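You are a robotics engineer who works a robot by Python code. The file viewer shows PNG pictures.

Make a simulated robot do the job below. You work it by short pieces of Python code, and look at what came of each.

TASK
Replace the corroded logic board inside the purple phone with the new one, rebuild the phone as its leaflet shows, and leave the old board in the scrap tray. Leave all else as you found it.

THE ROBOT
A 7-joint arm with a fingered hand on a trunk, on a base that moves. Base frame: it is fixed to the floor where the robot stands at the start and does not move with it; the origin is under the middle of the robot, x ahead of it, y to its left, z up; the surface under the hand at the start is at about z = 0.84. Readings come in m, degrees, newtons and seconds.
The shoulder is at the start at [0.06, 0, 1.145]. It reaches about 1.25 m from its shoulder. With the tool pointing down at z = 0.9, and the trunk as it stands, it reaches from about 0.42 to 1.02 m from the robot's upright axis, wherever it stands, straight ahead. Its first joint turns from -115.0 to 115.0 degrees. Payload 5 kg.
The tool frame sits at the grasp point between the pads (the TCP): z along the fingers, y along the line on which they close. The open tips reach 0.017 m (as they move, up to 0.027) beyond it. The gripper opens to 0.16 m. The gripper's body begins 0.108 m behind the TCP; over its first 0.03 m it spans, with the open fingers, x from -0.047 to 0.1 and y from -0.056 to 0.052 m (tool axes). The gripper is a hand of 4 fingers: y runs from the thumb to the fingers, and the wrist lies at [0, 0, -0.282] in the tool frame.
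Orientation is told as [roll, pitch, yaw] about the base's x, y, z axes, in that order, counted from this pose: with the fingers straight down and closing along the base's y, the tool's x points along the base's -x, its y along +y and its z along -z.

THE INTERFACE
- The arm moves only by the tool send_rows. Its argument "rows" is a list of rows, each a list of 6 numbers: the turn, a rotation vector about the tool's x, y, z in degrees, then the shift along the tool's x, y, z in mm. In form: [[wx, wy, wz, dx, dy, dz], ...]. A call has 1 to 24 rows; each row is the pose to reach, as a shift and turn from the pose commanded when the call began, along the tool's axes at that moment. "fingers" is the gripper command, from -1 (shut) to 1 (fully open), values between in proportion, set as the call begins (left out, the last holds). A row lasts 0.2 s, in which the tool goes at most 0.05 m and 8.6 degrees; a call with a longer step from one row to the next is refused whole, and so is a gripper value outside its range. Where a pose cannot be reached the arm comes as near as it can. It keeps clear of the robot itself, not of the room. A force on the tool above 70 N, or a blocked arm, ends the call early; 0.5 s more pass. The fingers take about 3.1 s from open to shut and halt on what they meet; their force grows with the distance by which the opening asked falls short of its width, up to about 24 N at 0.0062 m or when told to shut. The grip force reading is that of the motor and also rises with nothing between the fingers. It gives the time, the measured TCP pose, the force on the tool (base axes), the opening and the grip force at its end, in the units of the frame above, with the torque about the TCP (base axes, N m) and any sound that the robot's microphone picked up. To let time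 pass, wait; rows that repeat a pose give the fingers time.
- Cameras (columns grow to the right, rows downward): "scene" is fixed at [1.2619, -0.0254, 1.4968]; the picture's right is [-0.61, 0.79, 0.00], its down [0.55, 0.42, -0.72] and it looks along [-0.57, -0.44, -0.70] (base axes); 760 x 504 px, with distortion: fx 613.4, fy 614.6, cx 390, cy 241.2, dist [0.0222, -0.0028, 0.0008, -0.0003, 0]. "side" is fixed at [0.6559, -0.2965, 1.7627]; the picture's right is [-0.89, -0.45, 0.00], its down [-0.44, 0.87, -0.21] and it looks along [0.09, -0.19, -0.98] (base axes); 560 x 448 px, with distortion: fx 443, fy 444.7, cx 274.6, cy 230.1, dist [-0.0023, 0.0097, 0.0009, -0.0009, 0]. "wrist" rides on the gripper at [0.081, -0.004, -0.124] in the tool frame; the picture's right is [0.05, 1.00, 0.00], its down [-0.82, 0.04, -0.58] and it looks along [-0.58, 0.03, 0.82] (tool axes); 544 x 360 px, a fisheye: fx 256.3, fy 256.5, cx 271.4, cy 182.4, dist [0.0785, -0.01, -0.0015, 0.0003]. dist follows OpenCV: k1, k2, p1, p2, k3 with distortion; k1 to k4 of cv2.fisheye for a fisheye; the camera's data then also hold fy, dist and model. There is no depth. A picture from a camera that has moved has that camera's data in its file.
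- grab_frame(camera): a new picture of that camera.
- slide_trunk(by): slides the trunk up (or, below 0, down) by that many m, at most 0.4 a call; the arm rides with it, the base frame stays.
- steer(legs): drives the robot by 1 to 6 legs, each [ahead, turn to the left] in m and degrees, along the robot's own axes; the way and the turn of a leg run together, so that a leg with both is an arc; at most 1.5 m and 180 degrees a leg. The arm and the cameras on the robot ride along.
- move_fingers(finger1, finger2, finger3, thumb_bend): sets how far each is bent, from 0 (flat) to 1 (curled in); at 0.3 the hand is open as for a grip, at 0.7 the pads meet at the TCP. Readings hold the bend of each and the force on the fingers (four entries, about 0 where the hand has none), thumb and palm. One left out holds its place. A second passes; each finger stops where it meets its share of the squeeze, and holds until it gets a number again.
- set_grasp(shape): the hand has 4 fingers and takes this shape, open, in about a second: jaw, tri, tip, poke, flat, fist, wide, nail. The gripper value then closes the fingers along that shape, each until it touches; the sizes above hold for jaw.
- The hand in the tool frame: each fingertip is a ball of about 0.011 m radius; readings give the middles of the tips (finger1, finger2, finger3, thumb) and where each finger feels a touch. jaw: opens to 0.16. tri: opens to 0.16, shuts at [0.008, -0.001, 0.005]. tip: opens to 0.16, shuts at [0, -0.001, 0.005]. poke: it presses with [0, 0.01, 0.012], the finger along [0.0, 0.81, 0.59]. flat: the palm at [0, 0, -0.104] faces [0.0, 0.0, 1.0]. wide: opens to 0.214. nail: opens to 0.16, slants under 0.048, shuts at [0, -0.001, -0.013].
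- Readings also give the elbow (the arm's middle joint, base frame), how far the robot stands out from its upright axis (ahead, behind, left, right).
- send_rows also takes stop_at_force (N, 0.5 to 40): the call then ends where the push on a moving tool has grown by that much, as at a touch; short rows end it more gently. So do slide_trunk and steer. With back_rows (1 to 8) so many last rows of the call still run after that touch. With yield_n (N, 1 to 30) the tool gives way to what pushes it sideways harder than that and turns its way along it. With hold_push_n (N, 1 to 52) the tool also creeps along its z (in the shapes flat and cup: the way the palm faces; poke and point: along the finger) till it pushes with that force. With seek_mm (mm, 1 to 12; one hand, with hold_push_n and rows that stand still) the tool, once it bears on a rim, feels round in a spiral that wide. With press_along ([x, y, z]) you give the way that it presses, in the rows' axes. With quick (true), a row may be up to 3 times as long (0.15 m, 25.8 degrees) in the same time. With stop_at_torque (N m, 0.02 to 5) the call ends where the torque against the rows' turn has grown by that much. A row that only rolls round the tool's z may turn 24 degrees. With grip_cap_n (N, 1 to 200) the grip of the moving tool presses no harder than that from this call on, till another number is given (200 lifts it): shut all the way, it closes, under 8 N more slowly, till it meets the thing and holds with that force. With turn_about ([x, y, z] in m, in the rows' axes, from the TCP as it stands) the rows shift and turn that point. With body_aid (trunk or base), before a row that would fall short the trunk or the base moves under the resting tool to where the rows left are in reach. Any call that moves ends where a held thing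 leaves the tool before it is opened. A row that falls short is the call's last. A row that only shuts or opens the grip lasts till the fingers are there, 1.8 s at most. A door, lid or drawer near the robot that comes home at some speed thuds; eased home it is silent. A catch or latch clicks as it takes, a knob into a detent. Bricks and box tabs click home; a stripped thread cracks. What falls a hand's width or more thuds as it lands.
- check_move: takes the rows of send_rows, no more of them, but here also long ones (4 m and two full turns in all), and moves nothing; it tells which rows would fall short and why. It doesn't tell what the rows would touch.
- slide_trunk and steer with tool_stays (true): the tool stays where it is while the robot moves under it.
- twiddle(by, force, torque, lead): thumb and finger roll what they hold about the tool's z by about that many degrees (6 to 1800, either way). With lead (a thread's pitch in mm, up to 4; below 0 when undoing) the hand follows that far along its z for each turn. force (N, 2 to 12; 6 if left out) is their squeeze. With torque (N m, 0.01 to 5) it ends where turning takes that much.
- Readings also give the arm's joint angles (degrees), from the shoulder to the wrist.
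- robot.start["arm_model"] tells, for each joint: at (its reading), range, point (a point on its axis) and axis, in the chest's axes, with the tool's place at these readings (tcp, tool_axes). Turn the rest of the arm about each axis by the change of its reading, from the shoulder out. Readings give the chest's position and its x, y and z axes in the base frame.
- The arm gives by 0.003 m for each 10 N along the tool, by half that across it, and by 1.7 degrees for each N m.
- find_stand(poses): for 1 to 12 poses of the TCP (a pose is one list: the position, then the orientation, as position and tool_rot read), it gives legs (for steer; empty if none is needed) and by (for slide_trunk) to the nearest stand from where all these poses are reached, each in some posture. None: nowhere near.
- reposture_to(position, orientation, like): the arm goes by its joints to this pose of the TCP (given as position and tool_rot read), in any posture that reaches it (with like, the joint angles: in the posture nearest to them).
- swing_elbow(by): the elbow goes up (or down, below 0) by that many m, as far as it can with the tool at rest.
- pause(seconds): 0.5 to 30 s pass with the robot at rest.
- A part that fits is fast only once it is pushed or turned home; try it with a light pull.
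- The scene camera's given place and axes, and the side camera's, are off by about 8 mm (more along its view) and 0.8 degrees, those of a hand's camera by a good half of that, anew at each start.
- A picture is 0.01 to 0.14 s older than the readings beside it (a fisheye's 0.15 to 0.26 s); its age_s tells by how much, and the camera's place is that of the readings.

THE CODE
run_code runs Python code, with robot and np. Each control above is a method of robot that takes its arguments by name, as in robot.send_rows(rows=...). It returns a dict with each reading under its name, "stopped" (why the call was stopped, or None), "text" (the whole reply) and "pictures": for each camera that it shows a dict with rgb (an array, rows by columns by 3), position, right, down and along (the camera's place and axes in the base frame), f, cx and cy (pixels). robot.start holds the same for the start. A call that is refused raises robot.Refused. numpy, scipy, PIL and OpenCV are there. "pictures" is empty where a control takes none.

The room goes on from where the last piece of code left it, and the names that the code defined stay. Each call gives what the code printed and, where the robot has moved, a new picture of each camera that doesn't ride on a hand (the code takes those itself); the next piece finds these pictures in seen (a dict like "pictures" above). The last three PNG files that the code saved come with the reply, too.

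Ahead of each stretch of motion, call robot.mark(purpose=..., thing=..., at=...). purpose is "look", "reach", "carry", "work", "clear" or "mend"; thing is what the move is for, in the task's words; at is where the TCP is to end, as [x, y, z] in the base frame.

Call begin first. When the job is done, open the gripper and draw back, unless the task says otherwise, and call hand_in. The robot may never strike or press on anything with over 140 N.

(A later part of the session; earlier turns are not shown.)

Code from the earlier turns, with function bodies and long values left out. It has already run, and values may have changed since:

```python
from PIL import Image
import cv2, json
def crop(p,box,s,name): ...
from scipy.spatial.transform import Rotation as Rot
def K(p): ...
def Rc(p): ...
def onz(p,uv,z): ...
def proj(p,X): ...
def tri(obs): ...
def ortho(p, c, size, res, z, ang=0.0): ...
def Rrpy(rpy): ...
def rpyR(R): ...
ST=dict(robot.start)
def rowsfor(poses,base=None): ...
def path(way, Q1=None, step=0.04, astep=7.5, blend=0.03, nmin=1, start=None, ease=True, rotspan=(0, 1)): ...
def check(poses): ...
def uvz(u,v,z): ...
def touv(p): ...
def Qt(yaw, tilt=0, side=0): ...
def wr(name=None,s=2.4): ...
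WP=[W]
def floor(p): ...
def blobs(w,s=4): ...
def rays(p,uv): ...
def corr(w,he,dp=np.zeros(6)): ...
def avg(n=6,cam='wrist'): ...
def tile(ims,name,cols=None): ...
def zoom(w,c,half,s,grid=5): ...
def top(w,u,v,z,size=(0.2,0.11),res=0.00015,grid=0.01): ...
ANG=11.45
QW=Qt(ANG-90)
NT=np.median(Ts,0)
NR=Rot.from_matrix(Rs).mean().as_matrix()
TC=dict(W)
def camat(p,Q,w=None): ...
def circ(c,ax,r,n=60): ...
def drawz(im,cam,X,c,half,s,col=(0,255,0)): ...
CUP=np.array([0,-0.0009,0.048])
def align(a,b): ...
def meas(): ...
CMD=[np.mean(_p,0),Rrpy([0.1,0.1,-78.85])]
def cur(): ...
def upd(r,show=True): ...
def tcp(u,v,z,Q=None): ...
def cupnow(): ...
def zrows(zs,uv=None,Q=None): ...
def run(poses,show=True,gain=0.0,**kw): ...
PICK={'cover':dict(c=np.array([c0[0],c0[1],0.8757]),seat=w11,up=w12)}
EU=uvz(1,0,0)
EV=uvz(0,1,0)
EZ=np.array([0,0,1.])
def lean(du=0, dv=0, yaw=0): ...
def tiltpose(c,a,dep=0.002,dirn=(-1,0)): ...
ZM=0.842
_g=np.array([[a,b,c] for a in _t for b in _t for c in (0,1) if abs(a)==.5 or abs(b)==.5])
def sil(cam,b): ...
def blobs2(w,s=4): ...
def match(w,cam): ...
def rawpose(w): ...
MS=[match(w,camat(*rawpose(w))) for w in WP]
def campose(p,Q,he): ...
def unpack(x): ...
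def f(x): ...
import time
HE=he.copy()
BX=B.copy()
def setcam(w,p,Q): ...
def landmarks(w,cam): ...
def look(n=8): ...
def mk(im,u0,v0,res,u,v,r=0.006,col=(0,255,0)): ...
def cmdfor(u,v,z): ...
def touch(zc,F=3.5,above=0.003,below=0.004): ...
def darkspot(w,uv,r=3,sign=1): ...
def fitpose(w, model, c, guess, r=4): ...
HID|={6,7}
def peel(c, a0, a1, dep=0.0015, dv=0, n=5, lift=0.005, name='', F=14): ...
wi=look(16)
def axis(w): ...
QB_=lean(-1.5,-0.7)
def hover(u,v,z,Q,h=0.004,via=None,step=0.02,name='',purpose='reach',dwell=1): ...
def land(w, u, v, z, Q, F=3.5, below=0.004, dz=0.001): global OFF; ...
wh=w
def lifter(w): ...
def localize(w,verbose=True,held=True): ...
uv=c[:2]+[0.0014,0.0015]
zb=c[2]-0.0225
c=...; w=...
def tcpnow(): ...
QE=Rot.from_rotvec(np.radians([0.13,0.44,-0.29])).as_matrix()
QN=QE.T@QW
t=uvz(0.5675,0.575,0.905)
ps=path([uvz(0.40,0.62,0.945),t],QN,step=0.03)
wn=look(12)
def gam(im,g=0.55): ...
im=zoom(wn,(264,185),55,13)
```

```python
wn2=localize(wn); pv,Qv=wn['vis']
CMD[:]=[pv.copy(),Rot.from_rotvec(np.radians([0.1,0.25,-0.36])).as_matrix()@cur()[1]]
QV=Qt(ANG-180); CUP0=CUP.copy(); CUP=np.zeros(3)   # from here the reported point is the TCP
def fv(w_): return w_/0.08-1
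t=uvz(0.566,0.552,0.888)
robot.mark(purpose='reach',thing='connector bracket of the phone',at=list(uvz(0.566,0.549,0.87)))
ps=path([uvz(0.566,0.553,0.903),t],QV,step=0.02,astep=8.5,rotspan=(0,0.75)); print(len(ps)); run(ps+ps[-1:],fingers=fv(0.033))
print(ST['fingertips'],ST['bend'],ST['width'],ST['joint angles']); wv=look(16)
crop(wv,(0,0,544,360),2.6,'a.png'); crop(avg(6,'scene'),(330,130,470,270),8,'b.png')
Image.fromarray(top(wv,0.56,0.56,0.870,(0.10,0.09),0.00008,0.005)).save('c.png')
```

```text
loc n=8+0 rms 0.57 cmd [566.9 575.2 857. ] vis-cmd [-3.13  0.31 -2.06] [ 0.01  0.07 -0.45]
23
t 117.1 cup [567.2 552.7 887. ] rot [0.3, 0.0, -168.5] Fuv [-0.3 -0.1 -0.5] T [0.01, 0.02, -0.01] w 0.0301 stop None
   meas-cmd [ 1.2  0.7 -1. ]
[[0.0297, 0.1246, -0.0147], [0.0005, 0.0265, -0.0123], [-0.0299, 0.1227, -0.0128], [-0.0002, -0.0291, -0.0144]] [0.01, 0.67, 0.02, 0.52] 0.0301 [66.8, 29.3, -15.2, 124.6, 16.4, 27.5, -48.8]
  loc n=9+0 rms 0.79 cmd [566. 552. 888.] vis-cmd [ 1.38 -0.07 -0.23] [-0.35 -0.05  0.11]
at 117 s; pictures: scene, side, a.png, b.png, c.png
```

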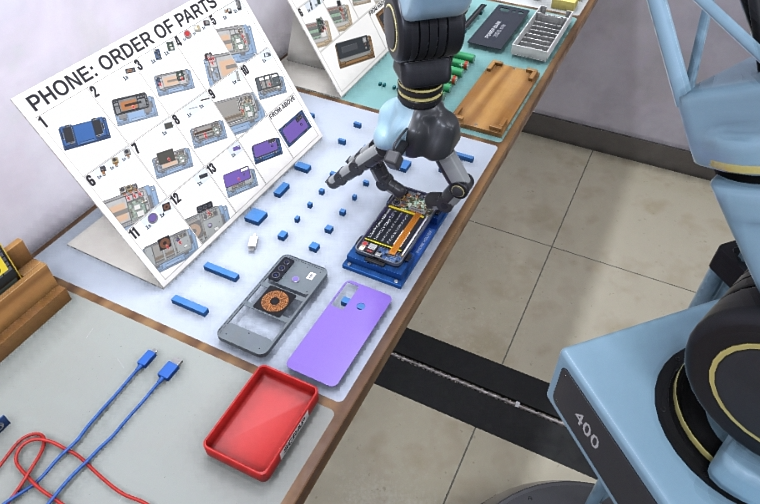

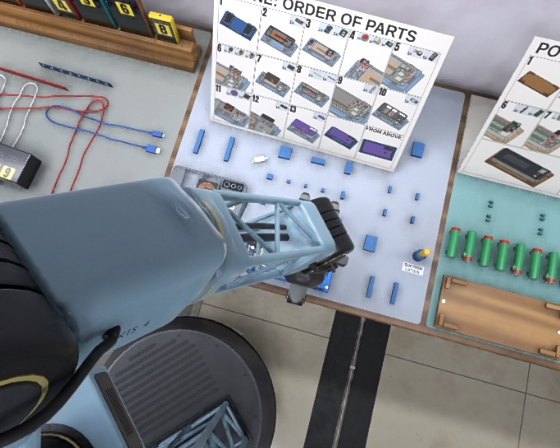

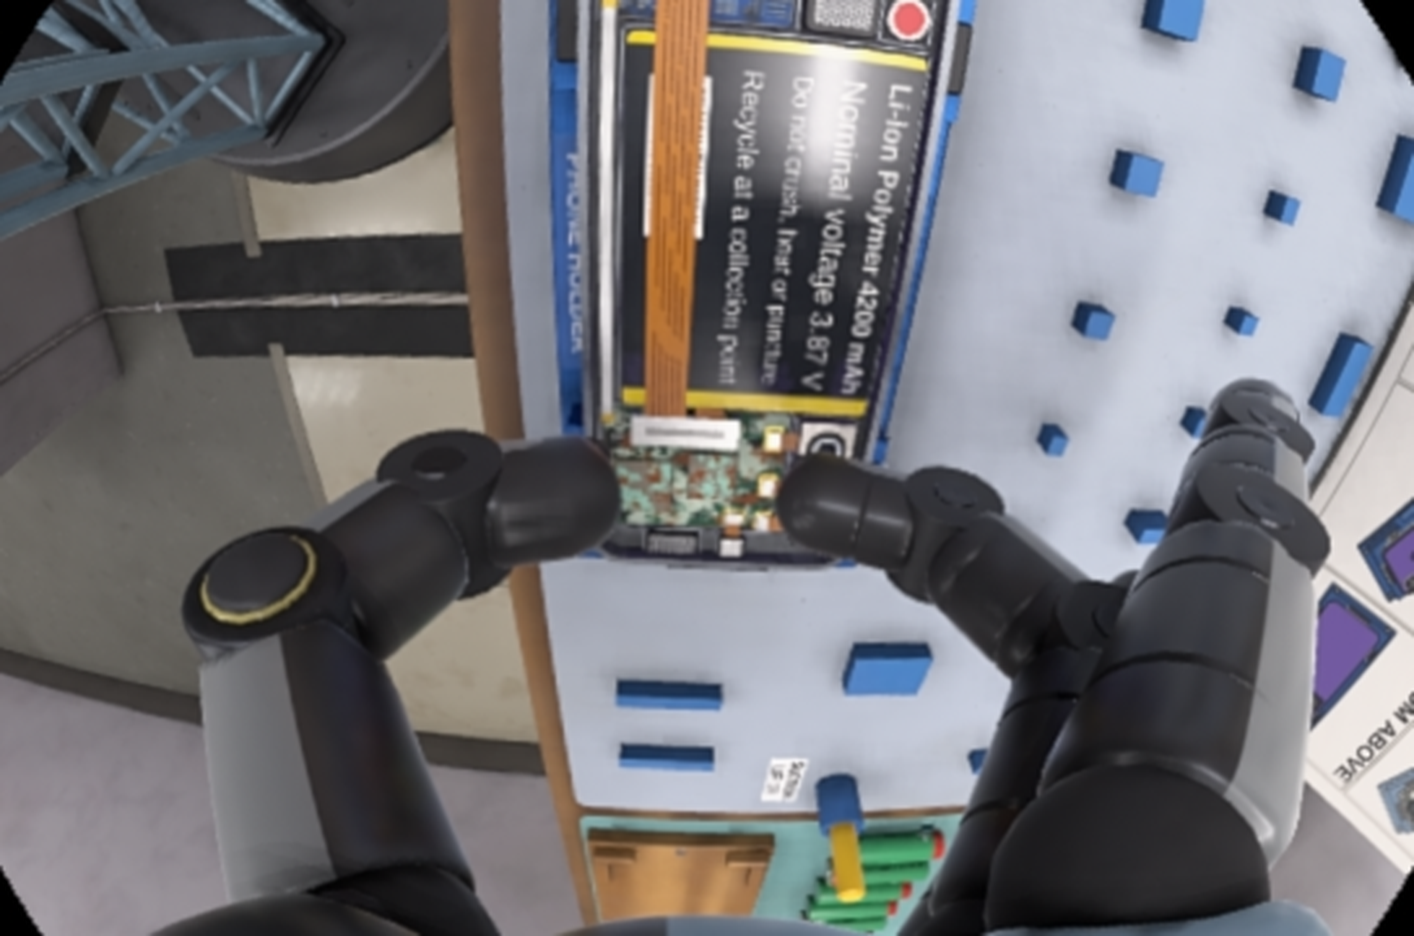

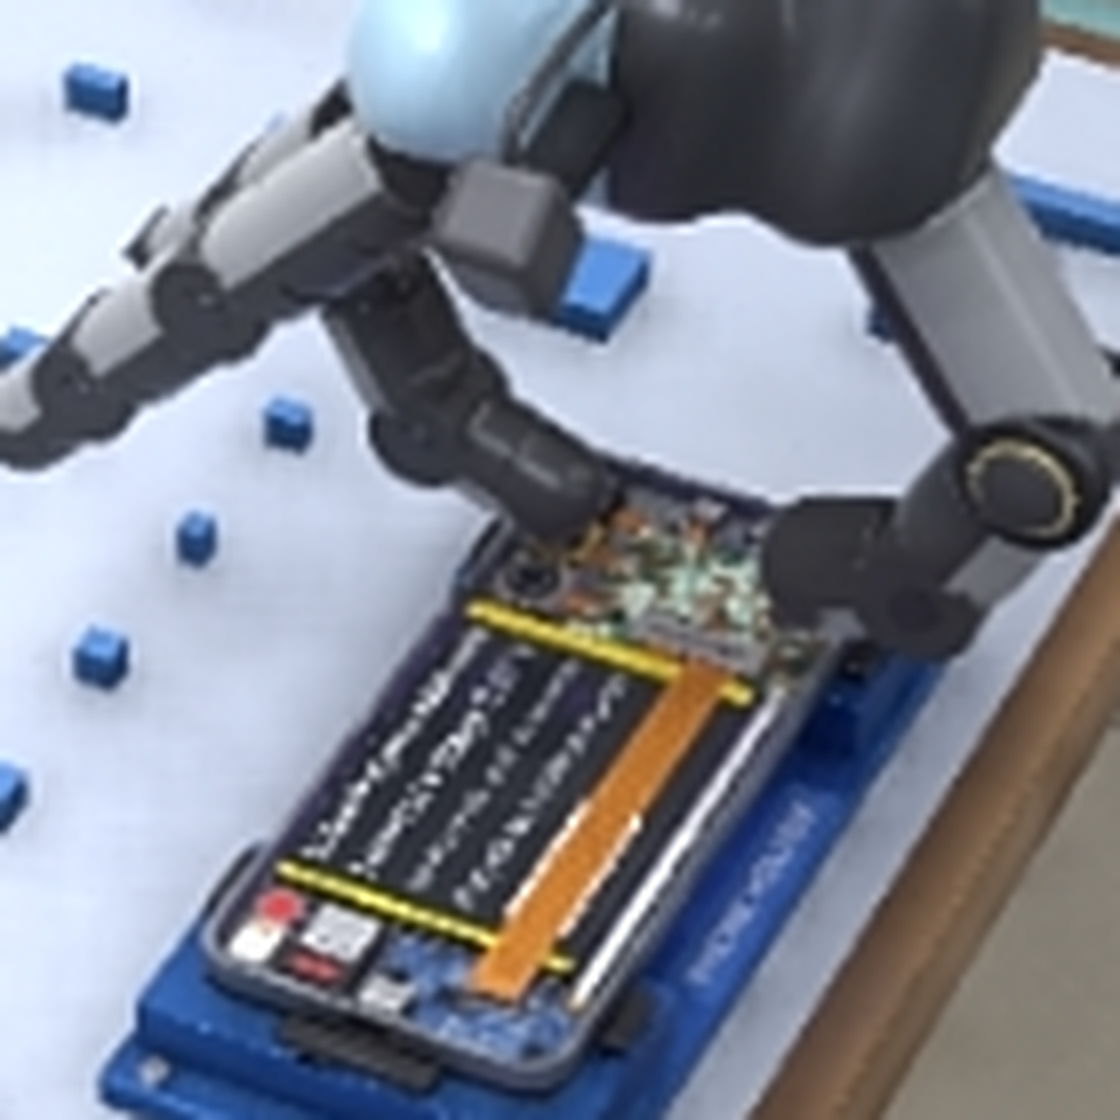

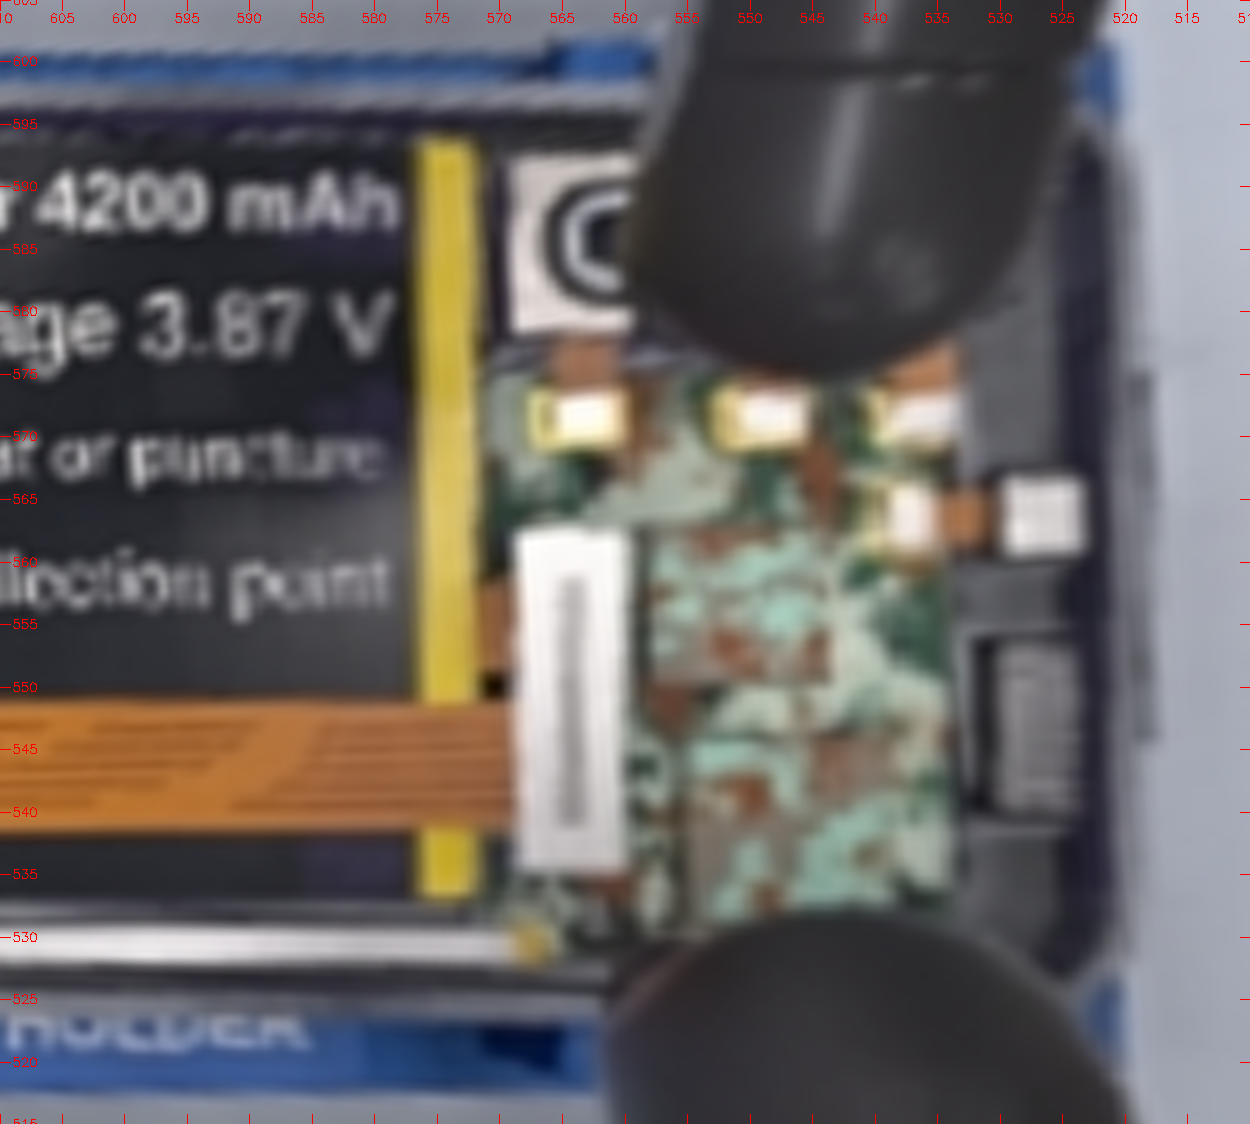

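```python
def patch(w,u,v,z,half,res=0.0002):
    n=int(round(half/res)); a=np.arange(-n,n+1)*res; U,V=np.meshgrid(u-a,v-a)
    X=U[...,None]*EU+V[...,None]*EV+z*EZ; uv=proj(w,X.reshape(-1,3)).reshape(2*n+1,2*n+1,2).astype(np.float32)
    return cv2.remap(w['rgb'].astype(np.float32),uv[...,0],uv[...,1],cv2.INTER_CUBIC,borderValue=(0,0,0))
def findshift(T,w,u,v,z,search=0.003,res=0.0002):
    half=(T.shape[0]-1)/2*res; I=patch(w,u,v,z,half+search,res); m=cv2.matchTemplate(np.sqrt(np.maximum(I,0)),np.sqrt(np.maximum(T,0)),cv2.TM_CCOEFF_NORMED)
    y,x=np.unravel_index(m.argmax(),m.shape); n=(m.shape[0]-1)//2
    if not(0<x<2*n and 0<y<2*n): return np.array([np.nan,np.nan]),0
    dx=0.5*(m[y,x-1]-m[y,x+1])/(m[y,x-1]-2*m[y,x]+m[y,x+1]); dy=0.5*(m[y-1,x]-m[y+1,x])/(m[y-1,x]-2*m[y,x]+m[y+1,x])
    return np.array([-(x+dx-n)*res,-(y+dy-n)*res]),float(m[y,x])
FE=dict(brk_near=(566,537,871,3),brk_far=(566,562,871,3),brk_rib=(566,541,871,2.5),bat_near=(575,534,870,3),bat_far=(575,593,870,3),txt1=(582,579,870,4),txt2=(583,559,870,4),txt3=(600,589,870,4),txt4=(620,579,870,4),txt5=(645,579,870,4),txt6=(640,559,870,4),txt7=(648,589,870,4),batL=(657,593,870,3),batL2=(657,535,870,3),
 ant_r=(568,529.5,869,2.5),ant_l=(663,529.7,869,2.5),flex_stripe=(575,548,870,2.5),flex_end=(668,548,870,3),bigcorner=(569,580,870,2.5),biglens=(563.2,586.5,872,3.5),con1=(563,571.3,868,3),con2=(548,571.3,868,3),con3=(536,571.3,868,3),con4=(537,563,868,2.5),fcam=(527.2,564,869,3.5),ear=(527.3,552,868,3),ear2=(527.3,541,868,3),
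 can1=(551,553,868,4),can2=(549,538,868,4),pcb1=(538,551,866,3),pcb2=(556,566,866,3),rimc1=(524,528,870,3),rimc2=(524,595,870,3),motor=(664.7,588.7,869,4),spk=(668,576,869,5),text=(598,518,848,5),text2=(612,518,848,5),clip1=(553,521,866,3),clip2=(540,521,866,3),scr1=(512,521,848,3),scr2=(512,589,848,3),gold=(548,586.5,872,3.5),blk=(534.8,586.5,872,3))
views=[wi,wn,wv,wh,WP[41],PICK['frame']['left'],WP[35]]
OB=[]; names=list(FE); X0=[]
for k,nm in enumerate(names):
    u,v,z,h=np.array(FE[nm])/1000; Xr=uvz(u,v,0.870); 
    q=proj(wi,Xr)[0]; X=onz(wi,q,z)[0]; u,v,_=touv(X); X0.append(X); T=patch(wi,u,v,z,h); OB.append((0,k,*q)); line=nm
    for j,w_ in enumerate(views[1:],1):
        c=proj(w_,X)[0]
        if not(8<c[0]<536 and 6<c[1]<354): continue
        d,sc=findshift(T,w_,u,v,z)
        if sc>0.8: OB.append((j,k,*proj(w_,uvz(u+d[0],v+d[1],z))[0])); line+=' | %d: %.1f %.1f (%.2f)'%(j,d[0]*1000,d[1]*1000,sc)
    print(line)
```

```text
brk_near | 1: -0.0 -0.0 (0.87) | 2: -1.1 -0.4 (0.91) | 3: 0.1 -0.1 (0.92) | 4: -0.2 -0.1 (0.92)
brk_far | 1: -0.2 -0.2 (0.97) | 2: -0.9 -0.4 (0.90)
brk_rib | 1: -0.0 0.1 (0.84) | 2: -1.0 -0.3 (0.86) | 3: 0.2 1.3 (0.80) | 4: -0.1 1.1 (0.89)
bat_near | 1: -0.1 -0.2 (0.95) | 2: -1.4 -0.5 (0.89) | 3: 0.0 -0.1 (0.95) | 4: -0.1 -0.2 (0.93)
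bat_far | 1: -0.2 0.2 (0.96) | 2: -1.2 -0.2 (0.96) | 5: -2.4 -0.3 (0.96) | 6: -2.5 -0.5 (0.96)
txt1 | 1: -0.0 0.1 (0.97) | 2: -1.0 -0.3 (0.96) | 5: -1.8 -0.5 (0.85) | 6: -2.2 -0.5 (0.84)
txt2 | 1: -0.4 0.3 (0.90) | 3: -0.0 0.4 (0.83) | 4: -0.3 0.4 (0.81) | 5: -2.0 -0.1 (0.84)
txt3 | 1: -0.1 -0.0 (0.92) | 2: -1.0 -0.5 (0.92) | 5: -2.0 -0.5 (0.92) | 6: -2.1 -0.5 (0.91)
txt4 | 1: 0.0 0.1 (0.97) | 2: -1.0 -0.2 (0.84) | 3: 0.2 -0.6 (0.92) | 5: -1.9 -0.3 (0.94) | 6: -2.0 -0.2 (0.91)
txt5 | 1: -0.0 0.0 (0.94) | 3: 0.2 0.4 (0.91) | 4: 0.1 0.4 (0.93) | 5: -1.8 -0.3 (0.95) | 6: -2.0 -0.4 (0.91)
txt6 | 1: -0.0 -0.1 (0.85) | 3: 0.2 0.3 (0.90) | 4: 0.1 0.2 (0.91) | 5: -1.9 -0.4 (0.86) | 6: -2.1 -0.6 (0.89)
txt7 | 1: -0.0 0.2 (0.92) | 3: -0.1 0.3 (0.90) | 4: -0.2 0.1 (0.87) | 5: -2.0 -0.2 (0.88)
batL | 1: 0.0 0.1 (0.91) | 2: -1.3 -0.2 (0.90) | 3: -0.0 0.1 (0.94) | 4: -0.0 0.1 (0.94)
batL2 | 3: 0.2 0.3 (0.90) | 4: 0.2 0.0 (0.87)
ant_r | 1: 1.4 -0.0 (0.90) | 2: -0.4 -0.6 (0.92) | 4: 0.0 -0.1 (0.89)
ant_l | 1: -0.1 -0.0 (0.95) | 3: 0.0 0.3 (0.98) | 4: -0.5 -0.0 (0.96)
flex_stripe | 1: -0.2 0.2 (0.85) | 2: -1.4 -0.3 (0.92) | 3: -0.2 0.4 (0.92) | 4: -0.2 0.2 (0.94) | 5: -2.5 -0.4 (0.91)
flex_end | 1: 0.0 0.1 (0.95) | 3: 0.1 0.3 (0.97) | 4: -0.1 0.4 (0.97)
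bigcorner | 1: 0.2 0.2 (0.94) | 2: -0.9 -0.5 (0.94) | 5: -1.8 -0.6 (0.82)
biglens
con1 | 1: 0.1 0.1 (0.94) | 2: -1.0 -0.2 (0.82)
con2 | 1: -0.4 -0.1 (0.92) | 2: -0.6 -0.3 (0.95)
con3 | 1: 0.1 -0.0 (0.95) | 2: -0.4 -0.3 (0.92)
con4 | 1: 0.1 0.0 (0.93) | 2: -1.4 0.1 (0.92) | 3: -0.0 0.6 (0.95) | 4: -0.1 0.4 (0.98)
fcam | 1: -0.0 0.2 (0.98) | 2: -1.2 -0.7 (0.95) | 3: 0.2 0.3 (0.98) | 4: 0.2 0.2 (0.98) | 5: -2.5 -0.5 (0.90)
ear | 1: -0.2 1.1 (0.85) | 2: -1.9 -0.8 (0.96) | 3: -0.2 2.8 (0.87) | 4: -0.1 1.9 (0.95)
ear2 | 1: -0.6 -0.1 (0.90) | 2: -2.0 -0.5 (0.89) | 3: -0.3 0.1 (0.86) | 4: -0.2 0.1 (0.86)
can1 | 1: -0.1 -0.0 (0.98) | 2: -0.9 -0.3 (0.93) | 3: -0.0 0.1 (0.95) | 4: 0.0 0.0 (0.93) | 5: -1.7 -0.1 (0.85)
can2 | 1: -0.1 0.1 (0.95) | 2: -1.3 -0.5 (0.97) | 3: 0.0 0.3 (0.98) | 4: -0.1 0.3 (0.97)
pcb1 | 1: -0.3 0.4 (0.99) | 2: -2.0 -0.6 (0.98) | 3: -0.3 0.5 (0.98) | 4: -0.2 0.6 (0.98)
pcb2 | 1: -0.2 0.3 (0.97) | 2: -1.9 -0.6 (0.97) | 3: 1.1 0.2 (0.84)
rimc1 | 1: -0.3 0.1 (0.99) | 3: -0.2 1.0 (0.96) | 4: -0.3 0.9 (0.96)
rimc2
motor | 1: -0.1 -0.1 (0.91) | 3: -0.1 0.3 (0.91) | 4: -0.2 0.4 (0.89) | 5: -2.0 -0.4 (0.89) | 6: -1.8 -0.5 (0.91)
spk
text | 1: -0.1 0.1 (0.97) | 2: -1.4 -0.4 (0.80) | 3: 0.0 0.2 (0.97) | 4: -0.1 0.3 (0.97)
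text2 | 1: -0.1 0.2 (0.96) | 2: -1.3 -0.2 (0.84) | 3: -0.0 0.4 (0.98) | 4: -0.2 0.2 (0.97)
clip1 | 1: 0.6 0.5 (0.88) | 4: -0.2 0.4 (0.88)
clip2 | 1: -0.3 0.4 (0.93) | 4: -0.3 0.5 (0.91)
scr1 | 1: -0.4 0.2 (0.97) | 3: 0.1 0.5 (0.99) | 4: 0.0 0.5 (0.99)
scr2 | 1: -0.2 0.2 (0.83)
gold | 1: -0.1 -0.3 (0.88)
blk
at 117 s; pictures: none, as the robot has not moved
```

```python
from scipy.sparse import lil_matrix
for j in range(len(MS),len(WP)): 
    m=match(WP[j],camat(*rawpose(WP[j]))); MS.append(np.array([q for q in m if int(q[0]) not in HID]).reshape(-1,4))
idx={id(w_):j for j,w_ in enumerate(WP)}; vj=[idx[id(w_)] for w_ in views]
use=sorted(set([0,1,3,4,5,8,9,14,17,20,23,37,47,48,49]+vj)); use=[j for j in use if len(MS[j])>=5]; print(use,[len(MS[j]) for j in use])
badf={(1,'ant_r'),(3,'brk_rib'),(4,'brk_rib'),(3,'ear'),(4,'ear'),(1,'ear'),(3,'pcb2'),(3,'txt4'),(1,'clip1'),(4,'ant_l')}
OBf=[(vj[o[0]],o[1],o[2],o[3]) for o in OB if (o[0],names[o[1]]) not in badf]
RP=[rawpose(w_) for w_ in WP]; nF=len(X0); nU=len(use); BX0=BX.copy(); X0=np.array(X0)
def unpack(x): return x[:6],x[6:9],x[9:144].reshape(27,5),x[144:144+6*nU].reshape(nU,6),x[144+6*nU:].reshape(nF,3)
def silc(cam,b):
    X=np.outer(b[0]+_g[:,0]*b[2],EU)+np.outer(b[1]+_g[:,1]*b[3],EV)+np.outer(ZM+_g[:,2]*b[4],EZ); uv=proj(cam,X)
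    h=uv[cv2.convexHull((uv-uv[0]).astype(np.float32),returnPoints=False)[:,0]]; x,y=h.T; x1,y1=np.roll(x,-1),np.roll(y,-1); cr=x*y1-x1*y; A=cr.sum()/2
    return np.array([((x+x1)*cr).sum()/(6*A),((y+y1)*cr).sum()/(6*A),abs(A)]),h
sil=silc
OBk=[np.array([o for o in OBf if o[0]==j]).reshape(-1,4) for j in use]
def f(x):
    he,sh,B,dp,XF=unpack(x); r=[]
    for k,j in enumerate(use):
        p,Q=RP[j]; cam=campose(p+dp[k,:3]+(sh if j<3 else 0),Rot.from_rotvec(dp[k,3:]).as_matrix()@Q,he)
        for m in MS[j]:
            q,_=sil(cam,B[int(m[0])]); r+=[(q[0]-m[1])/0.12,(q[1]-m[2])/0.12,(np.sqrt(q[2])-np.sqrt(m[3]))/0.35]
        if len(OBk[k]): r+=list(((proj(cam,XF[OBk[k][:,1].astype(int)])-OBk[k][:,2:])/0.15).ravel())
    return np.r_[r,he[:3]/0.004,he[3:]/0.008,sh/0.003,((B-BX0)/[0.005,0.005,0.0015,0.0015,0.001]).ravel(),(dp/([0.0008]*3+[0.002]*3)).ravel(),((XF-X0)/0.004).ravel()]
x0=np.r_[HE,0,0,0,BX.ravel(),np.zeros(6*nU),X0.ravel()]
n=len(f(x0)); Jp=np.zeros((n,len(x0)),bool); row=0
for k,j in enumerate(use):
    for m in MS[j]:
        Jp[row:row+3,:9]=True; Jp[row:row+3,9+5*int(m[0]):14+5*int(m[0])]=True; Jp[row:row+3,144+6*k:150+6*k]=True; row+=3
    for o in OBk[k]:
        a=144+6*nU+3*int(o[1]); Jp[row:row+2,:9]=True; Jp[row:row+2,a:a+3]=True; Jp[row:row+2,144+6*k:150+6*k]=True; row+=2
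Jp[row:,:]=np.eye(len(x0),dtype=bool)
from scipy.optimize._numdiff import approx_derivative,group_columns
grp=group_columns(Jp); x=x0.copy(); t0=time.time()
for it in range(6):
    r=f(x); J=approx_derivative(f,x,method='2-point',abs_step=1e-6,f0=r,sparsity=(Jp,grp)).toarray(); wt=np.ones(n); wt[:row]=1/np.sqrt(1+r[:row]**2)
    Hh=J.T@(J*wt[:,None]); dx=-np.linalg.solve(Hh,J.T@(wt*r)); x+=dx
print(time.time()-t0,np.sqrt(np.mean(r[:row]**2)),np.abs(dx).max()); sd=np.sqrt(np.diag(np.linalg.inv(Hh)))
he,sh,B,dp,XF=unpack(x); print('he',he[:3]*1000,np.degrees(he[3:]),sd[:3]*1000,'sh',sh*1000); print(np.c_[np.arange(27),(B-BX0)*1000].round(1)[[3,4,5,10,11,12,17,19,21,22,24,26]])
for k,j in enumerate(use): print(j,(touv(dp[k,:3])*1000).round(1),np.degrees(dp[k,3:]).round(2),end=' | ')
print()
for k,nm in enumerate(names): print(nm,(touv(XF[k])*1000).round(1),round(sd[144+6*nU+3*k+2]*1000,1),end='; ')
```

```text
[0, 1, 3, 4, 5, 8, 9, 14, 17, 20, 23, 35, 37, 38, 39, 41, 47, 48, 49, 50] [22, 19, 16, 17, 10, 9, 11, 9, 9, 7, 8, 9, 15, 7, 9, 10, 8, 10, 8, 9]
13.94960641860962 0.6637354709218279 3.878777184779733e-05
he [ 1.2267 -1.6561 -2.3328] [ 0.0436  0.0745 -0.2518] [0.3771 0.3887 0.3416] sh [ 0.0267 -2.1128 -0.202 ]
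[[ 3.  -1.   0.2  0.1  0.1  0. ]
 [ 4.  -1.   0.4  0.6 -0.   0.2]
 [ 5.  -0.8  0.6  0.8  0.6 -0.4]
 [10.  -1.   0.2  0.3 -0.3 -0.2]
 [11.  -0.9  0.1  0.1 -0.1 -0.1]
 [12.  -0.8 -0.   0.1 -0.3  0.2]
 [17.  -0.9  0.4  0.6  0.  -0.3]
 [19.  -0.9  0.3 -0.1  0.5 -0.2]
 [21.  -0.9  0.3  0.1  0.4 -0.2]
 [22.  -0.7  0.4  0.9  0.5 -0.8]
 [24.  -0.9  0.4  0.4  0.2 -0.4]
 [26.  -1.   0.4  0.1  0.6 -0.5]]
0 [ 1.9 -0.2 -0.6] [ 0.06 -0.02 -0.25] | 1 [-2.   0.3  0.6] [-0.08 -0.06 -0.25] | 3 [-0.8  2.9 -1.1] [-0.07 -0.12 -0.21] | 4 [-1.9  2.7 -0.9] [-0.12 -0.05 -0.27] | 5 [-2.1  3.  -0.8] [-0.08 -0.06 -0.27] | 8 [ 0.7 -1.4  0.1] [-0.02 -0.01  0.07] | 9 [ 0.3 -1.7  0.2] [0.03 0.01 0.08] | 14 [ 0.1 -0.5 -0.9] [0.06 0.01 0.11] | 17 [ 0.8 -1.3  0.7] [-0.05  0.58  0.15] | 20 [ 0.6 -0.5  0.9] [-0.03  0.08  0.1 ] | 23 [ 0.8 -1.6 -0.2] [ 0.14 -0.01  0.09] | 35 [ 0.5 -0.9 -0.2] [-0.06 -0.11  0.09] | 37 [-0.5 -1.7 -0.2] [ 0.   -0.11  0.06] | 38 [ 0.4 -0.2 -0.7] [ 0.09 -0.1   0.07] | 39 [0.1 1.2 0. ] [0.09 0.03 0.12] | 41 [1.  0.2 0.5] [0.09 0.05 0.02] | 47 [ 0.4 -1.2  0.6] [-0.08  0.03  0.05] | 48 [ 0.7 -0.6  1.3] [-0.02  0.02  0.07] | 49 [0.1 0.6 0.5] [ 0.02 -0.01  0.07] | 50 [1.3 0.9 0.9] [-0.17 -0.05  0.14] | 
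brk_near [565.  536.7 871.7] 0.3; brk_far [564.9 561.4 871.6] 0.3; brk_rib [565.  540.7 871.9] 0.3; bat_near [574.  533.8 870.9] 0.3; bat_far [573.9 592.6 871.2] 0.2; txt1 [580.9 578.7 870.9] 0.2; txt2 [581.8 559.  870.9] 0.2; txt3 [598.8 588.6 871. ] 0.2; txt4 [618.7 578.8 870.9] 0.2; txt5 [643.6 578.8 870.9] 0.2; txt6 [638.6 558.8 870.9] 0.2; txt7 [646.5 588.8 870.9] 0.2; batL [655.3 592.6 871.1] 0.3; batL2 [655.6 535.  870.8] 0.7; ant_r [567.3 529.6 869.1] 0.3; ant_l [661.8 529.8 870.2] 0.7; flex_stripe [573.8 547.9 871.1] 0.2; flex_end [666.1 547.8 871.5] 0.6; bigcorner [568.2 579.5 871.1] 0.2; biglens [562.2 585.7 872. ] 3.7; con1 [562.2 571.8 868.9] 0.3; con2 [546.9 571.9 868.2] 0.3; con3 [535.1 571.9 868.3] 0.3; con4 [536.  563.4 869.3] 0.3; fcam [526.5 563.9 870.4] 0.2; ear [526.4 551.9 870.1] 0.3; ear2 [526.1 541.  869.5] 0.3; can1 [550.1 553.4 868.7] 0.2; can2 [548.1 538.2 869.3] 0.3; pcb1 [536.9 551.5 868.2] 0.3; pcb2 [555.1 566.6 868.2] 0.3; rimc1 [523.7 527.5 873.8] 0.5; rimc2 [523.1 595.  870.1] 3.6; motor [663.7 588.9 869.9] 0.2; spk [667.8 576.6 868.6] 3.3; text [601.8 519.7 849.6] 0.3; text2 [617.4 519.8 849.3] 0.3; clip1 [552.  521.3 867.9] 0.6; clip2 [538.9 521.3 868.1] 0.7; scr1 [506.9 522.9 850.7] 0.6; scr2 [506.5 598.4 849.3] 1.2; gold [547.  586.1 871. ] 1.0; blk [534.1 585.6 872.1] 3.6;
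at 117 s; pictures: none, as the robot has not moved
```

```python
for j in range(6): RP[j]=WP[j]['tcp']; p,Q=RP[j]; WP[j]['raw']=dict(position=p+Q@NT,right=(Q@NR)[:,0],down=(Q@NR)[:,1],along=(Q@NR)[:,2])
x=x0.copy()
for it in range(6):
    r=f(x); J=approx_derivative(f,x,method='2-point',abs_step=1e-6,f0=r,sparsity=(Jp,grp)).toarray(); wt=np.ones(n); wt[:row]=1/np.sqrt(1+r[:row]**2)
    Hh=J.T@(J*wt[:,None]); dx=-np.linalg.solve(Hh,J.T@(wt*r)); x+=dx
print(np.sqrt(np.mean(r[:row]**2)),np.abs(dx).max()); sd=np.sqrt(np.diag(np.linalg.inv(Hh)))
he,sh,B,dp,XF=unpack(x); print('he',he[:3]*1000,np.degrees(he[3:]),sd[:3]*1000,'sh',sh*1000,'old',HE[:3]*1000,np.degrees(HE[3:])); print(np.c_[np.arange(27),(B-BX0)*1000].round(1)[[3,4,5,10,11,12,17,19,21,22,24,26]])
for k,j in enumerate(use): print(j,(touv(dp[k,:3])*1000).round(1),np.degrees(dp[k,3:]).round(2),end=' | ')
print()
for k,nm in enumerate(names): print(nm,(touv(XF[k])*1000).round(1),round(sd[144+6*nU+3*k+2]*1000,1),end='; ')
```

```text
0.6556703095674515 3.1907392684161255e-05
he [ 2.0882 -1.6743 -3.1275] [ 0.1364  0.1549 -0.2871] [0.377  0.3885 0.3414] sh [ 0.1232 -0.6774  1.5436] old [ 2.0088 -1.6664 -3.0576] [ 0.1845  0.1895 -0.318 ]
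[[ 3.  -0.3  0.6  0.1  0.1  0.1]
 [ 4.  -0.4  0.6  0.6 -0.   0.2]
 [ 5.  -0.3  0.7  0.8  0.6 -0.5]
 [10.  -0.5  0.1  0.3 -0.3 -0.1]
 [11.  -0.5 -0.   0.1 -0.1 -0.1]
 [12.  -0.4 -0.1  0.  -0.2  0.2]
 [17.  -0.2  0.6  0.6  0.  -0.3]
 [19.  -0.3  0.5 -0.1  0.5 -0.2]
 [21.  -0.4  0.4  0.1  0.5 -0.2]
 [22.   0.   0.5  0.9  0.4 -0.7]
 [24.  -0.4  0.5  0.3  0.2 -0.3]
 [26.  -0.5  0.4  0.1  0.6 -0.4]]
0 [ 0.3 -0.5 -0.1] [ 0.09  0.09 -0.01] | 1 [-0.3  0.5  0.2] [-0.05 -0.04  0.04] | 3 [-0.2  0.9 -0.7] [ 0.05  0.05 -0.03] | 4 [0.3 0.3 0.6] [-0.02 -0.05 -0.04] | 5 [ 0.1  0.  -0.9] [ 0.09 -0.03 -0.16] | 8 [ 0.1 -0.7 -0.3] [-0.08 -0.02 -0.02] | 9 [-0.1 -1.   0. ] [-0.01  0.01 -0.01] | 14 [-0.1 -0.1 -0.7] [ 0.03 -0.01  0.05] | 17 [ 0.6 -0.9  0.7] [-0.07  0.56  0.09] | 20 [ 0.4 -0.1  0.7] [-0.04  0.05  0.04] | 23 [ 0.2 -1.  -0.3] [ 0.1  -0.02  0.01] | 35 [ 0.3 -0.2 -0.3] [-0.08 -0.13  0.01] | 37 [-0.7 -1.   0.1] [-0.03 -0.12 -0.  ] | 38 [-0.2  0.4 -0.9] [ 0.05 -0.12  0.01] | 39 [-0.5  1.8 -0.1] [0.05 0.01 0.05] | 41 [0.5 0.8 0.3] [ 0.05  0.03 -0.04] | 47 [-0.3 -0.4  0.2] [-0.12  0.04 -0.03] | 48 [0.  0.1 0.9] [-0.07  0.03 -0.02] | 49 [-0.5  1.2  0.3] [-0.02 -0.03  0.01] | 50 [ 1.1 -0.2  0.7] [-0.1   0.    0.08] | 
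brk_near [565.5 536.6 871.9] 0.3; brk_far [565.4 561.3 871.7] 0.3; brk_rib [565.5 540.6 872.1] 0.3; bat_near [574.5 533.6 871.1] 0.3; bat_far [574.4 592.5 871.3] 0.2; txt1 [581.5 578.6 871.1] 0.2; txt2 [582.3 558.9 871.1] 0.2; txt3 [599.3 588.5 871.1] 0.2; txt4 [619.3 578.8 871.1] 0.2; txt5 [644.2 578.8 871.1] 0.2; txt6 [639.2 558.7 871.1] 0.2; txt7 [647.1 588.7 871.1] 0.2; batL [655.9 592.5 871.3] 0.3; batL2 [656.2 534.8 871.1] 0.7; ant_r [567.8 529.5 869.3] 0.3; ant_l [662.4 529.6 870.5] 0.7; flex_stripe [574.3 547.8 871.3] 0.2; flex_end [666.7 547.7 871.7] 0.6; bigcorner [568.7 579.5 871.2] 0.2; biglens [562.7 585.7 872. ] 3.7; con1 [562.7 571.7 869.1] 0.3; con2 [547.4 571.8 868.4] 0.3; con3 [535.6 571.8 868.4] 0.3; con4 [536.5 563.3 869.5] 0.3; fcam [527.  563.8 870.6] 0.2; ear [526.9 551.8 870.3] 0.3; ear2 [526.6 540.9 869.7] 0.3; can1 [550.6 553.3 868.9] 0.2; can2 [548.6 538.1 869.5] 0.3; pcb1 [537.4 551.4 868.4] 0.3; pcb2 [555.6 566.6 868.4] 0.3; rimc1 [524.1 527.4 873.9] 0.5; rimc2 [523.5 595.  870.1] 3.6; motor [664.3 588.8 870.1] 0.2; spk [668.4 576.5 868.9] 3.3; text [602.4 519.6 849.8] 0.3; text2 [617.9 519.7 849.5] 0.3; clip1 [552.5 521.2 868.1] 0.6; clip2 [539.4 521.2 868.3] 0.7; scr1 [507.4 522.7 850.8] 0.6; scr2 [507.  598.4 849.4] 1.2; gold [547.5 586.  871.2] 1.0; blk [534.5 585.6 872.1] 3.7;
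at 117 s; pictures: none, as the robot has not moved
```

```python
HE=he.copy(); BX=B.copy(); CT=NT+NR@HE[:3]; CR=NR@Rot.from_rotvec(HE[3:]).as_matrix(); TC['position']=CT; TC['right'],TC['down'],TC['along']=CR.T
CUPs=CUP.copy()
for j in range(6,len(WP)):
    if j not in use: localize(WP[j],False,False)
for k,j in enumerate(use):
    p,Q=RP[j]; setcam(WP[j],p+dp[k,:3]+(sh if j<3 else 0),Rot.from_rotvec(dp[k,3:]).as_matrix()@Q)
FX={nm:XF[k] for k,nm in enumerate(names)}
def section(w,u0,u1,v0,v1,z):
    V=np.arange(v0,v1,0.00005); U=np.linspace(u0,u1,60); X=U[:,None,None]*EU+V[None,:,None]*EV+z*EZ
    uv=proj(w,X.reshape(-1,3)).reshape(60,len(V),2).astype(np.float32); return cv2.remap(w['rgb'].astype(np.float32),uv[...,0],uv[...,1],cv2.INTER_CUBIC).mean(0)
out=[]
for (v0,v1) in ((0.518,0.552),(0.580,0.614)):
  rows=[]
  for w_ in (wh,wn,wi,wv,WP[36],WP[37]):
    s_=section(w_,0.585,0.615,v0,v1,0.870); im=np.repeat(s_[None],110,0).clip(0,255).astype(np.uint8).copy(); g=s_.mean(1)
    cv2.polylines(im,[np.c_[np.arange(len(g)),105-g*0.4].astype(np.int32)],False,(0,255,0),1)
    c=touv(w_['position']); cv2.putText(im,'v%.0f h%.0f'%(c[1]*1000,(c[2]-0.87)*1000),(560,20),0,0.5,(255,0,0))
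    for k in range(0,34,2): cv2.line(im,(k*20,0),(k*20,8),(255,0,0),1); cv2.putText(im,'%d'%round(v0*1000+k),(k*20-11,108),0,0.35,(255,0,0))
    rows.append(im[:,:680])
  out.append(np.vstack(rows))
tile(out,'a.png')
```

```text
at 117 s; pictures: a.png
```

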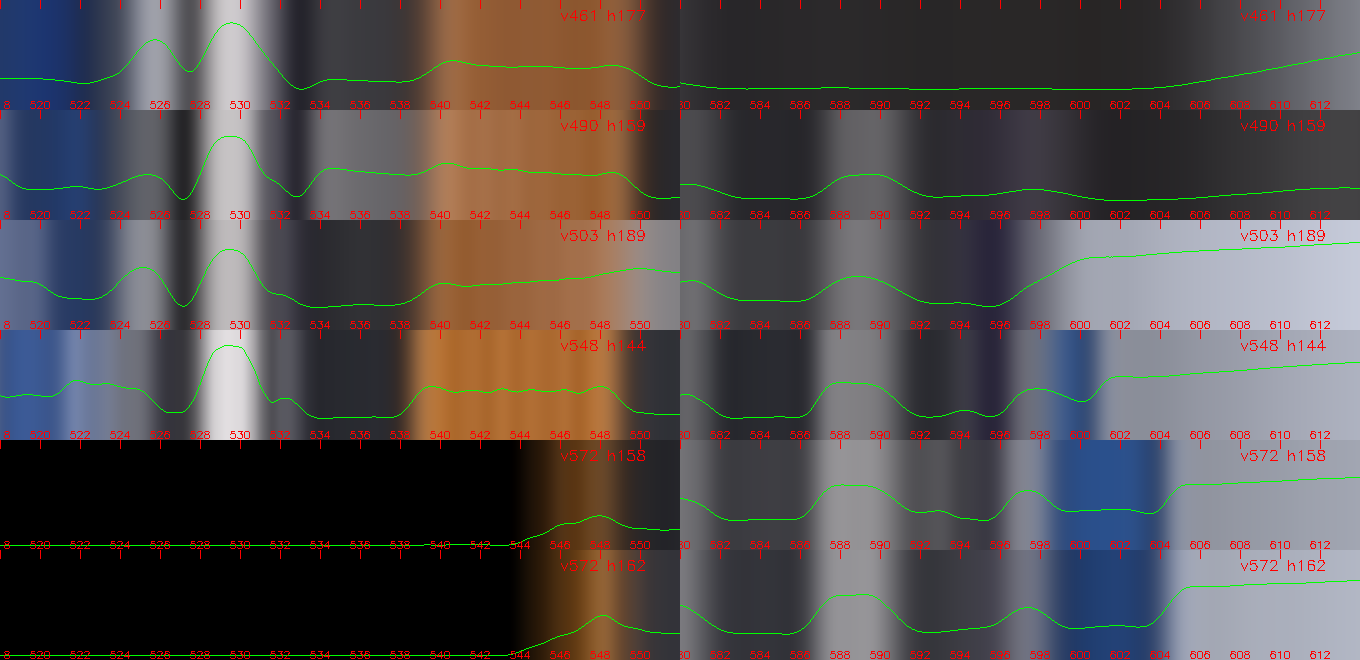

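```python
def tpos(w): return touv(w['vis'][0])
def voff(w): return touv(w['vis'][0]-w['tcp'][0])
OFF=voff(wv); print(OFF)
def vrows(zs,uv=None,Q=None):
    c=tcpnow(); uv=c[:2] if uv is None else uv; Q=cur()[1] if Q is None else Q
    return [(uvz(uv[0],uv[1],z),Q) for z in zs]
g=np.array([0.5655,0.549,0.870])-OFF
run(vrows([0.885,0.882,0.880],g[:2]),fingers=fv(0.036))
r=run(vrows(np.arange(0.879,0.862,-0.001),g[:2]),stop_at_force=2.5)
print(ST['fingertips'],ST['bend'],ST['touch'],ST['finger forces']); w=look(12); print(tpos(w))
Image.fromarray(gam(crop(w,(190,130,350,230),9,'a.png'),0.7)).save('a.png'); Image.fromarray(gam(crop(avg(8,'scene'),(375,175,455,235),14,'b.png'),0.7)).save('b.png')
```

```text
[ 0.0015  0.     -0.0001]
t 118.0 cup [565.3 550.4 878.5] rot [0.3, 0.0, -168.5] Fuv [ 0.4  0.3 -0.6] T [-0.02, 0.0, -0.02] w 0.0347 stop None
   meas-cmd [ 1.3  1.4 -1.5]
t 121.2 cup [565.9 549.6 868.9] rot [0.4, 0.0, -168.5] Fuv [-0.  -0.3  0.6] T [-0.01, 0.0, -0.01] w 0.0351 stop stopped in row 14: the force on the tool changed by as much as was asked; the commanded pose now lies on the row's line, as far along as the tool got
   >> stopped in row 14: the force on the tool changed by as much as was asked; the commanded pose now lies on the row's line, as far along as the tool got
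[[0.0297, 0.1246, -0.0147], [-0.0006, 0.0294, -0.0124], [-0.0299, 0.1227, -0.0128], [0.0003, -0.03, -0.0139]] [0.01, 0.66, 0.02, 0.51] [None, [-0.0013, 0.0308, -0.0025], None, [0.0, -0.0252, -0.0019]] [0.1, 0.7, 0.1, 0.0, 0.5, 0.0]
  loc n=8+0 rms 0.84 cmd [564.  549.  868.9] vis-cmd [ 1.04  0.72 -0.07] [-0.33 -0.08  0.09]
[0.565  0.5497 0.8688]
at 121 s; pictures: scene, side, a.png, b.png
```

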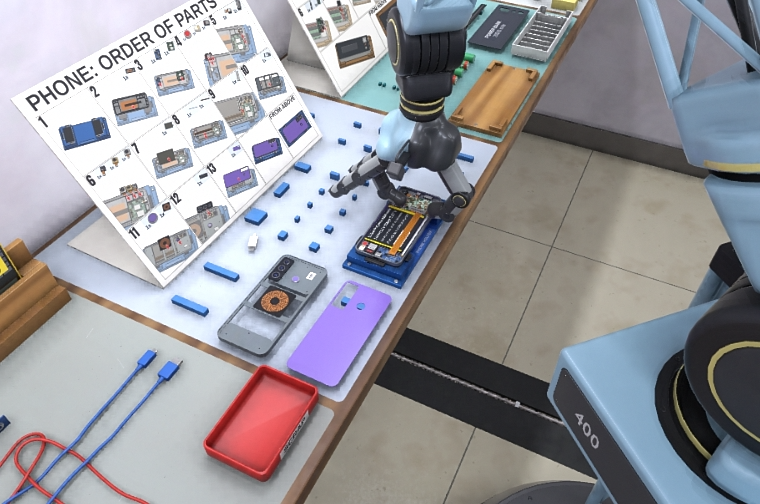

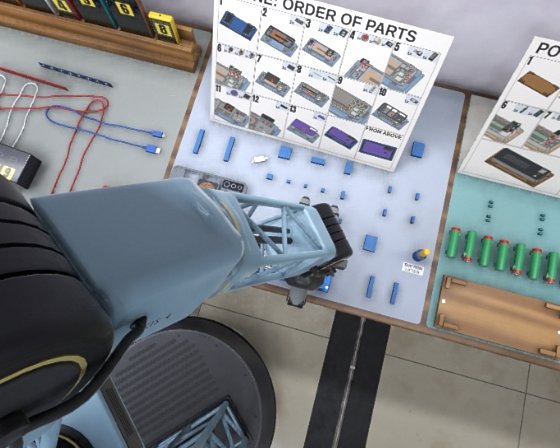

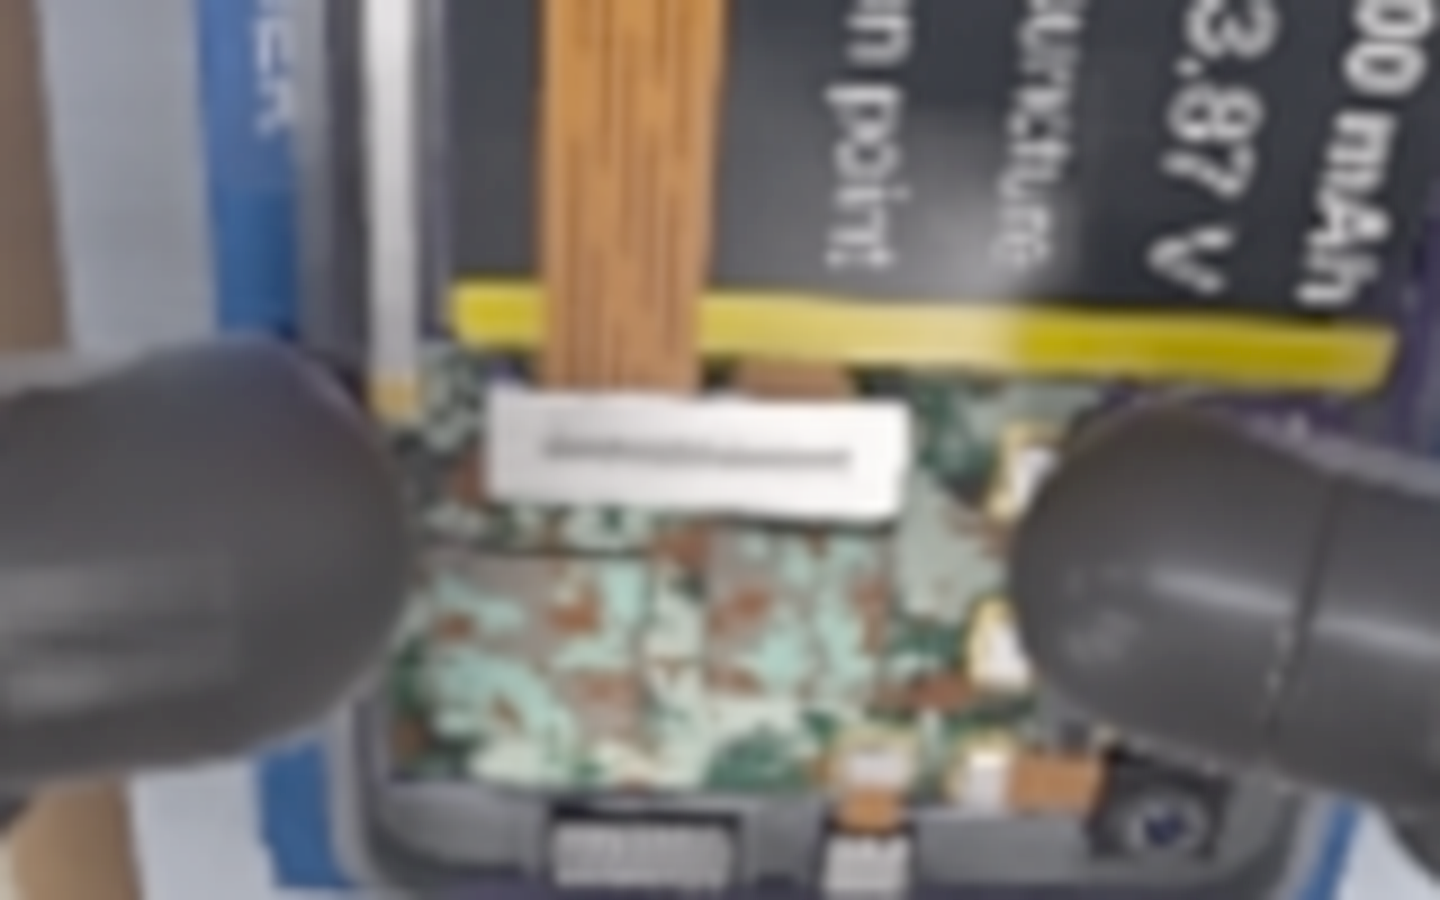

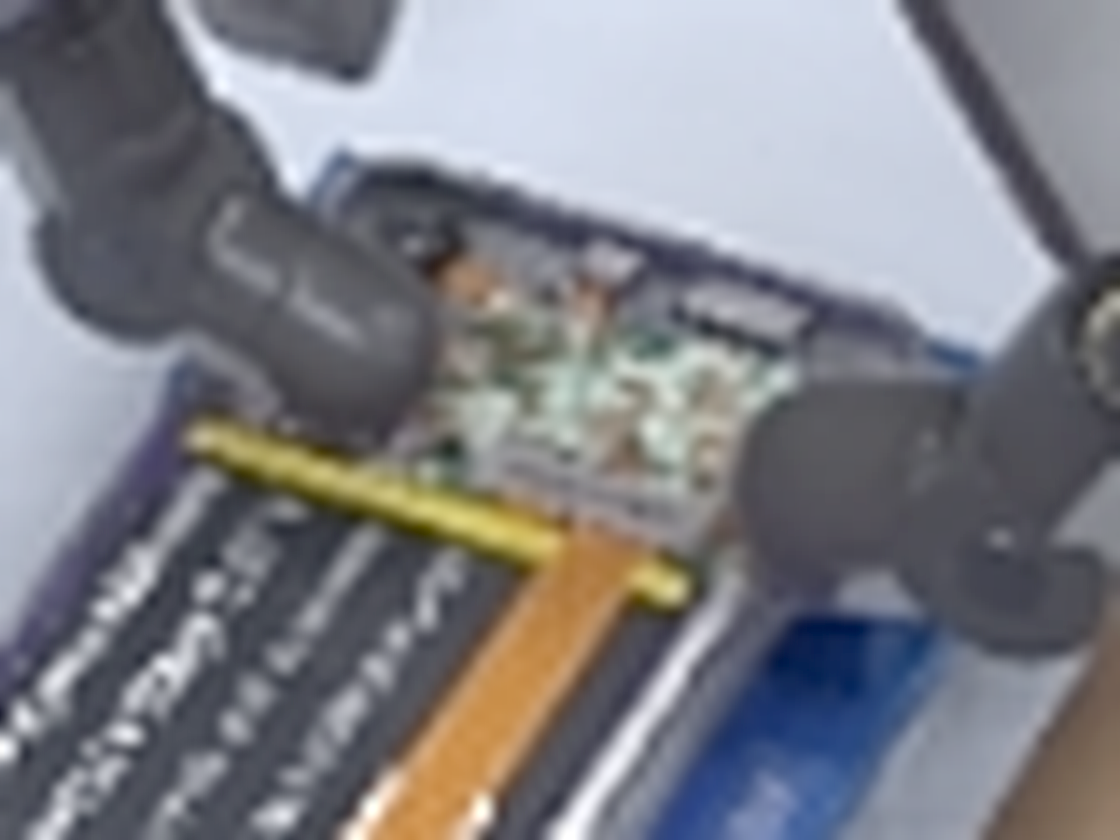

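```python
def st(): print('   tips',ST['fingertips'][1],ST['fingertips'][3],'touch',ST.get('touch'),'ff',ST['finger forces'],ST['finger_force'],'bend',ST['bend'],'idle',ST['fingertips'][0])
def nview(w,name='a.png',box=(190,130,350,230),s=9): Image.fromarray(gam(crop(w,box,s,name),0.7)).save(name)
robot.mark(purpose='reach',thing='connector bracket of the phone',at=list(cur()[0]))
r=run([cur()]*6,fingers=-1,grip_cap_n=5,hold_push_n=3); st()
w=look(12); print(tpos(w)); nview(w); Image.fromarray(gam(crop(avg(8,'scene'),(375,175,455,235),14,'b.png'),0.7)).save('b.png')
```

```text
t 124.5 cup [566.3 550.4 869.9] rot [0.3, 0.0, -168.5] Fuv [ 0.4 -0.2  3. ] T [0.02, 0.02, 0.01] w 0.0001 stop None
   >> mean force: [-0.42, 0.63, 2.52]
   meas-cmd [2.3 1.4 0.1]
   tips [-0.0002, 0.006, -0.0119] [-0.001, -0.0125, -0.0132] touch [None, [-0.0013, 0.0308, -0.0025], None, [0.0, -0.0252, -0.0019]] ff [0.0, 0.1, 0.1, 0.0, 0.0, 0.0] 4.7 bend [0.21, 0.76, 0.16, 0.86] idle [0.0301, 0.1016, 0.0015]
  loc n=6+0 rms 0.86 cmd [564. 549. 869.] vis-cmd [ 1.83  0.7  -0.21] [-0.26 -0.07  0.08]
[0.5658 0.5497 0.8688]
at 125 s; pictures: scene, side, a.png, b.png
```

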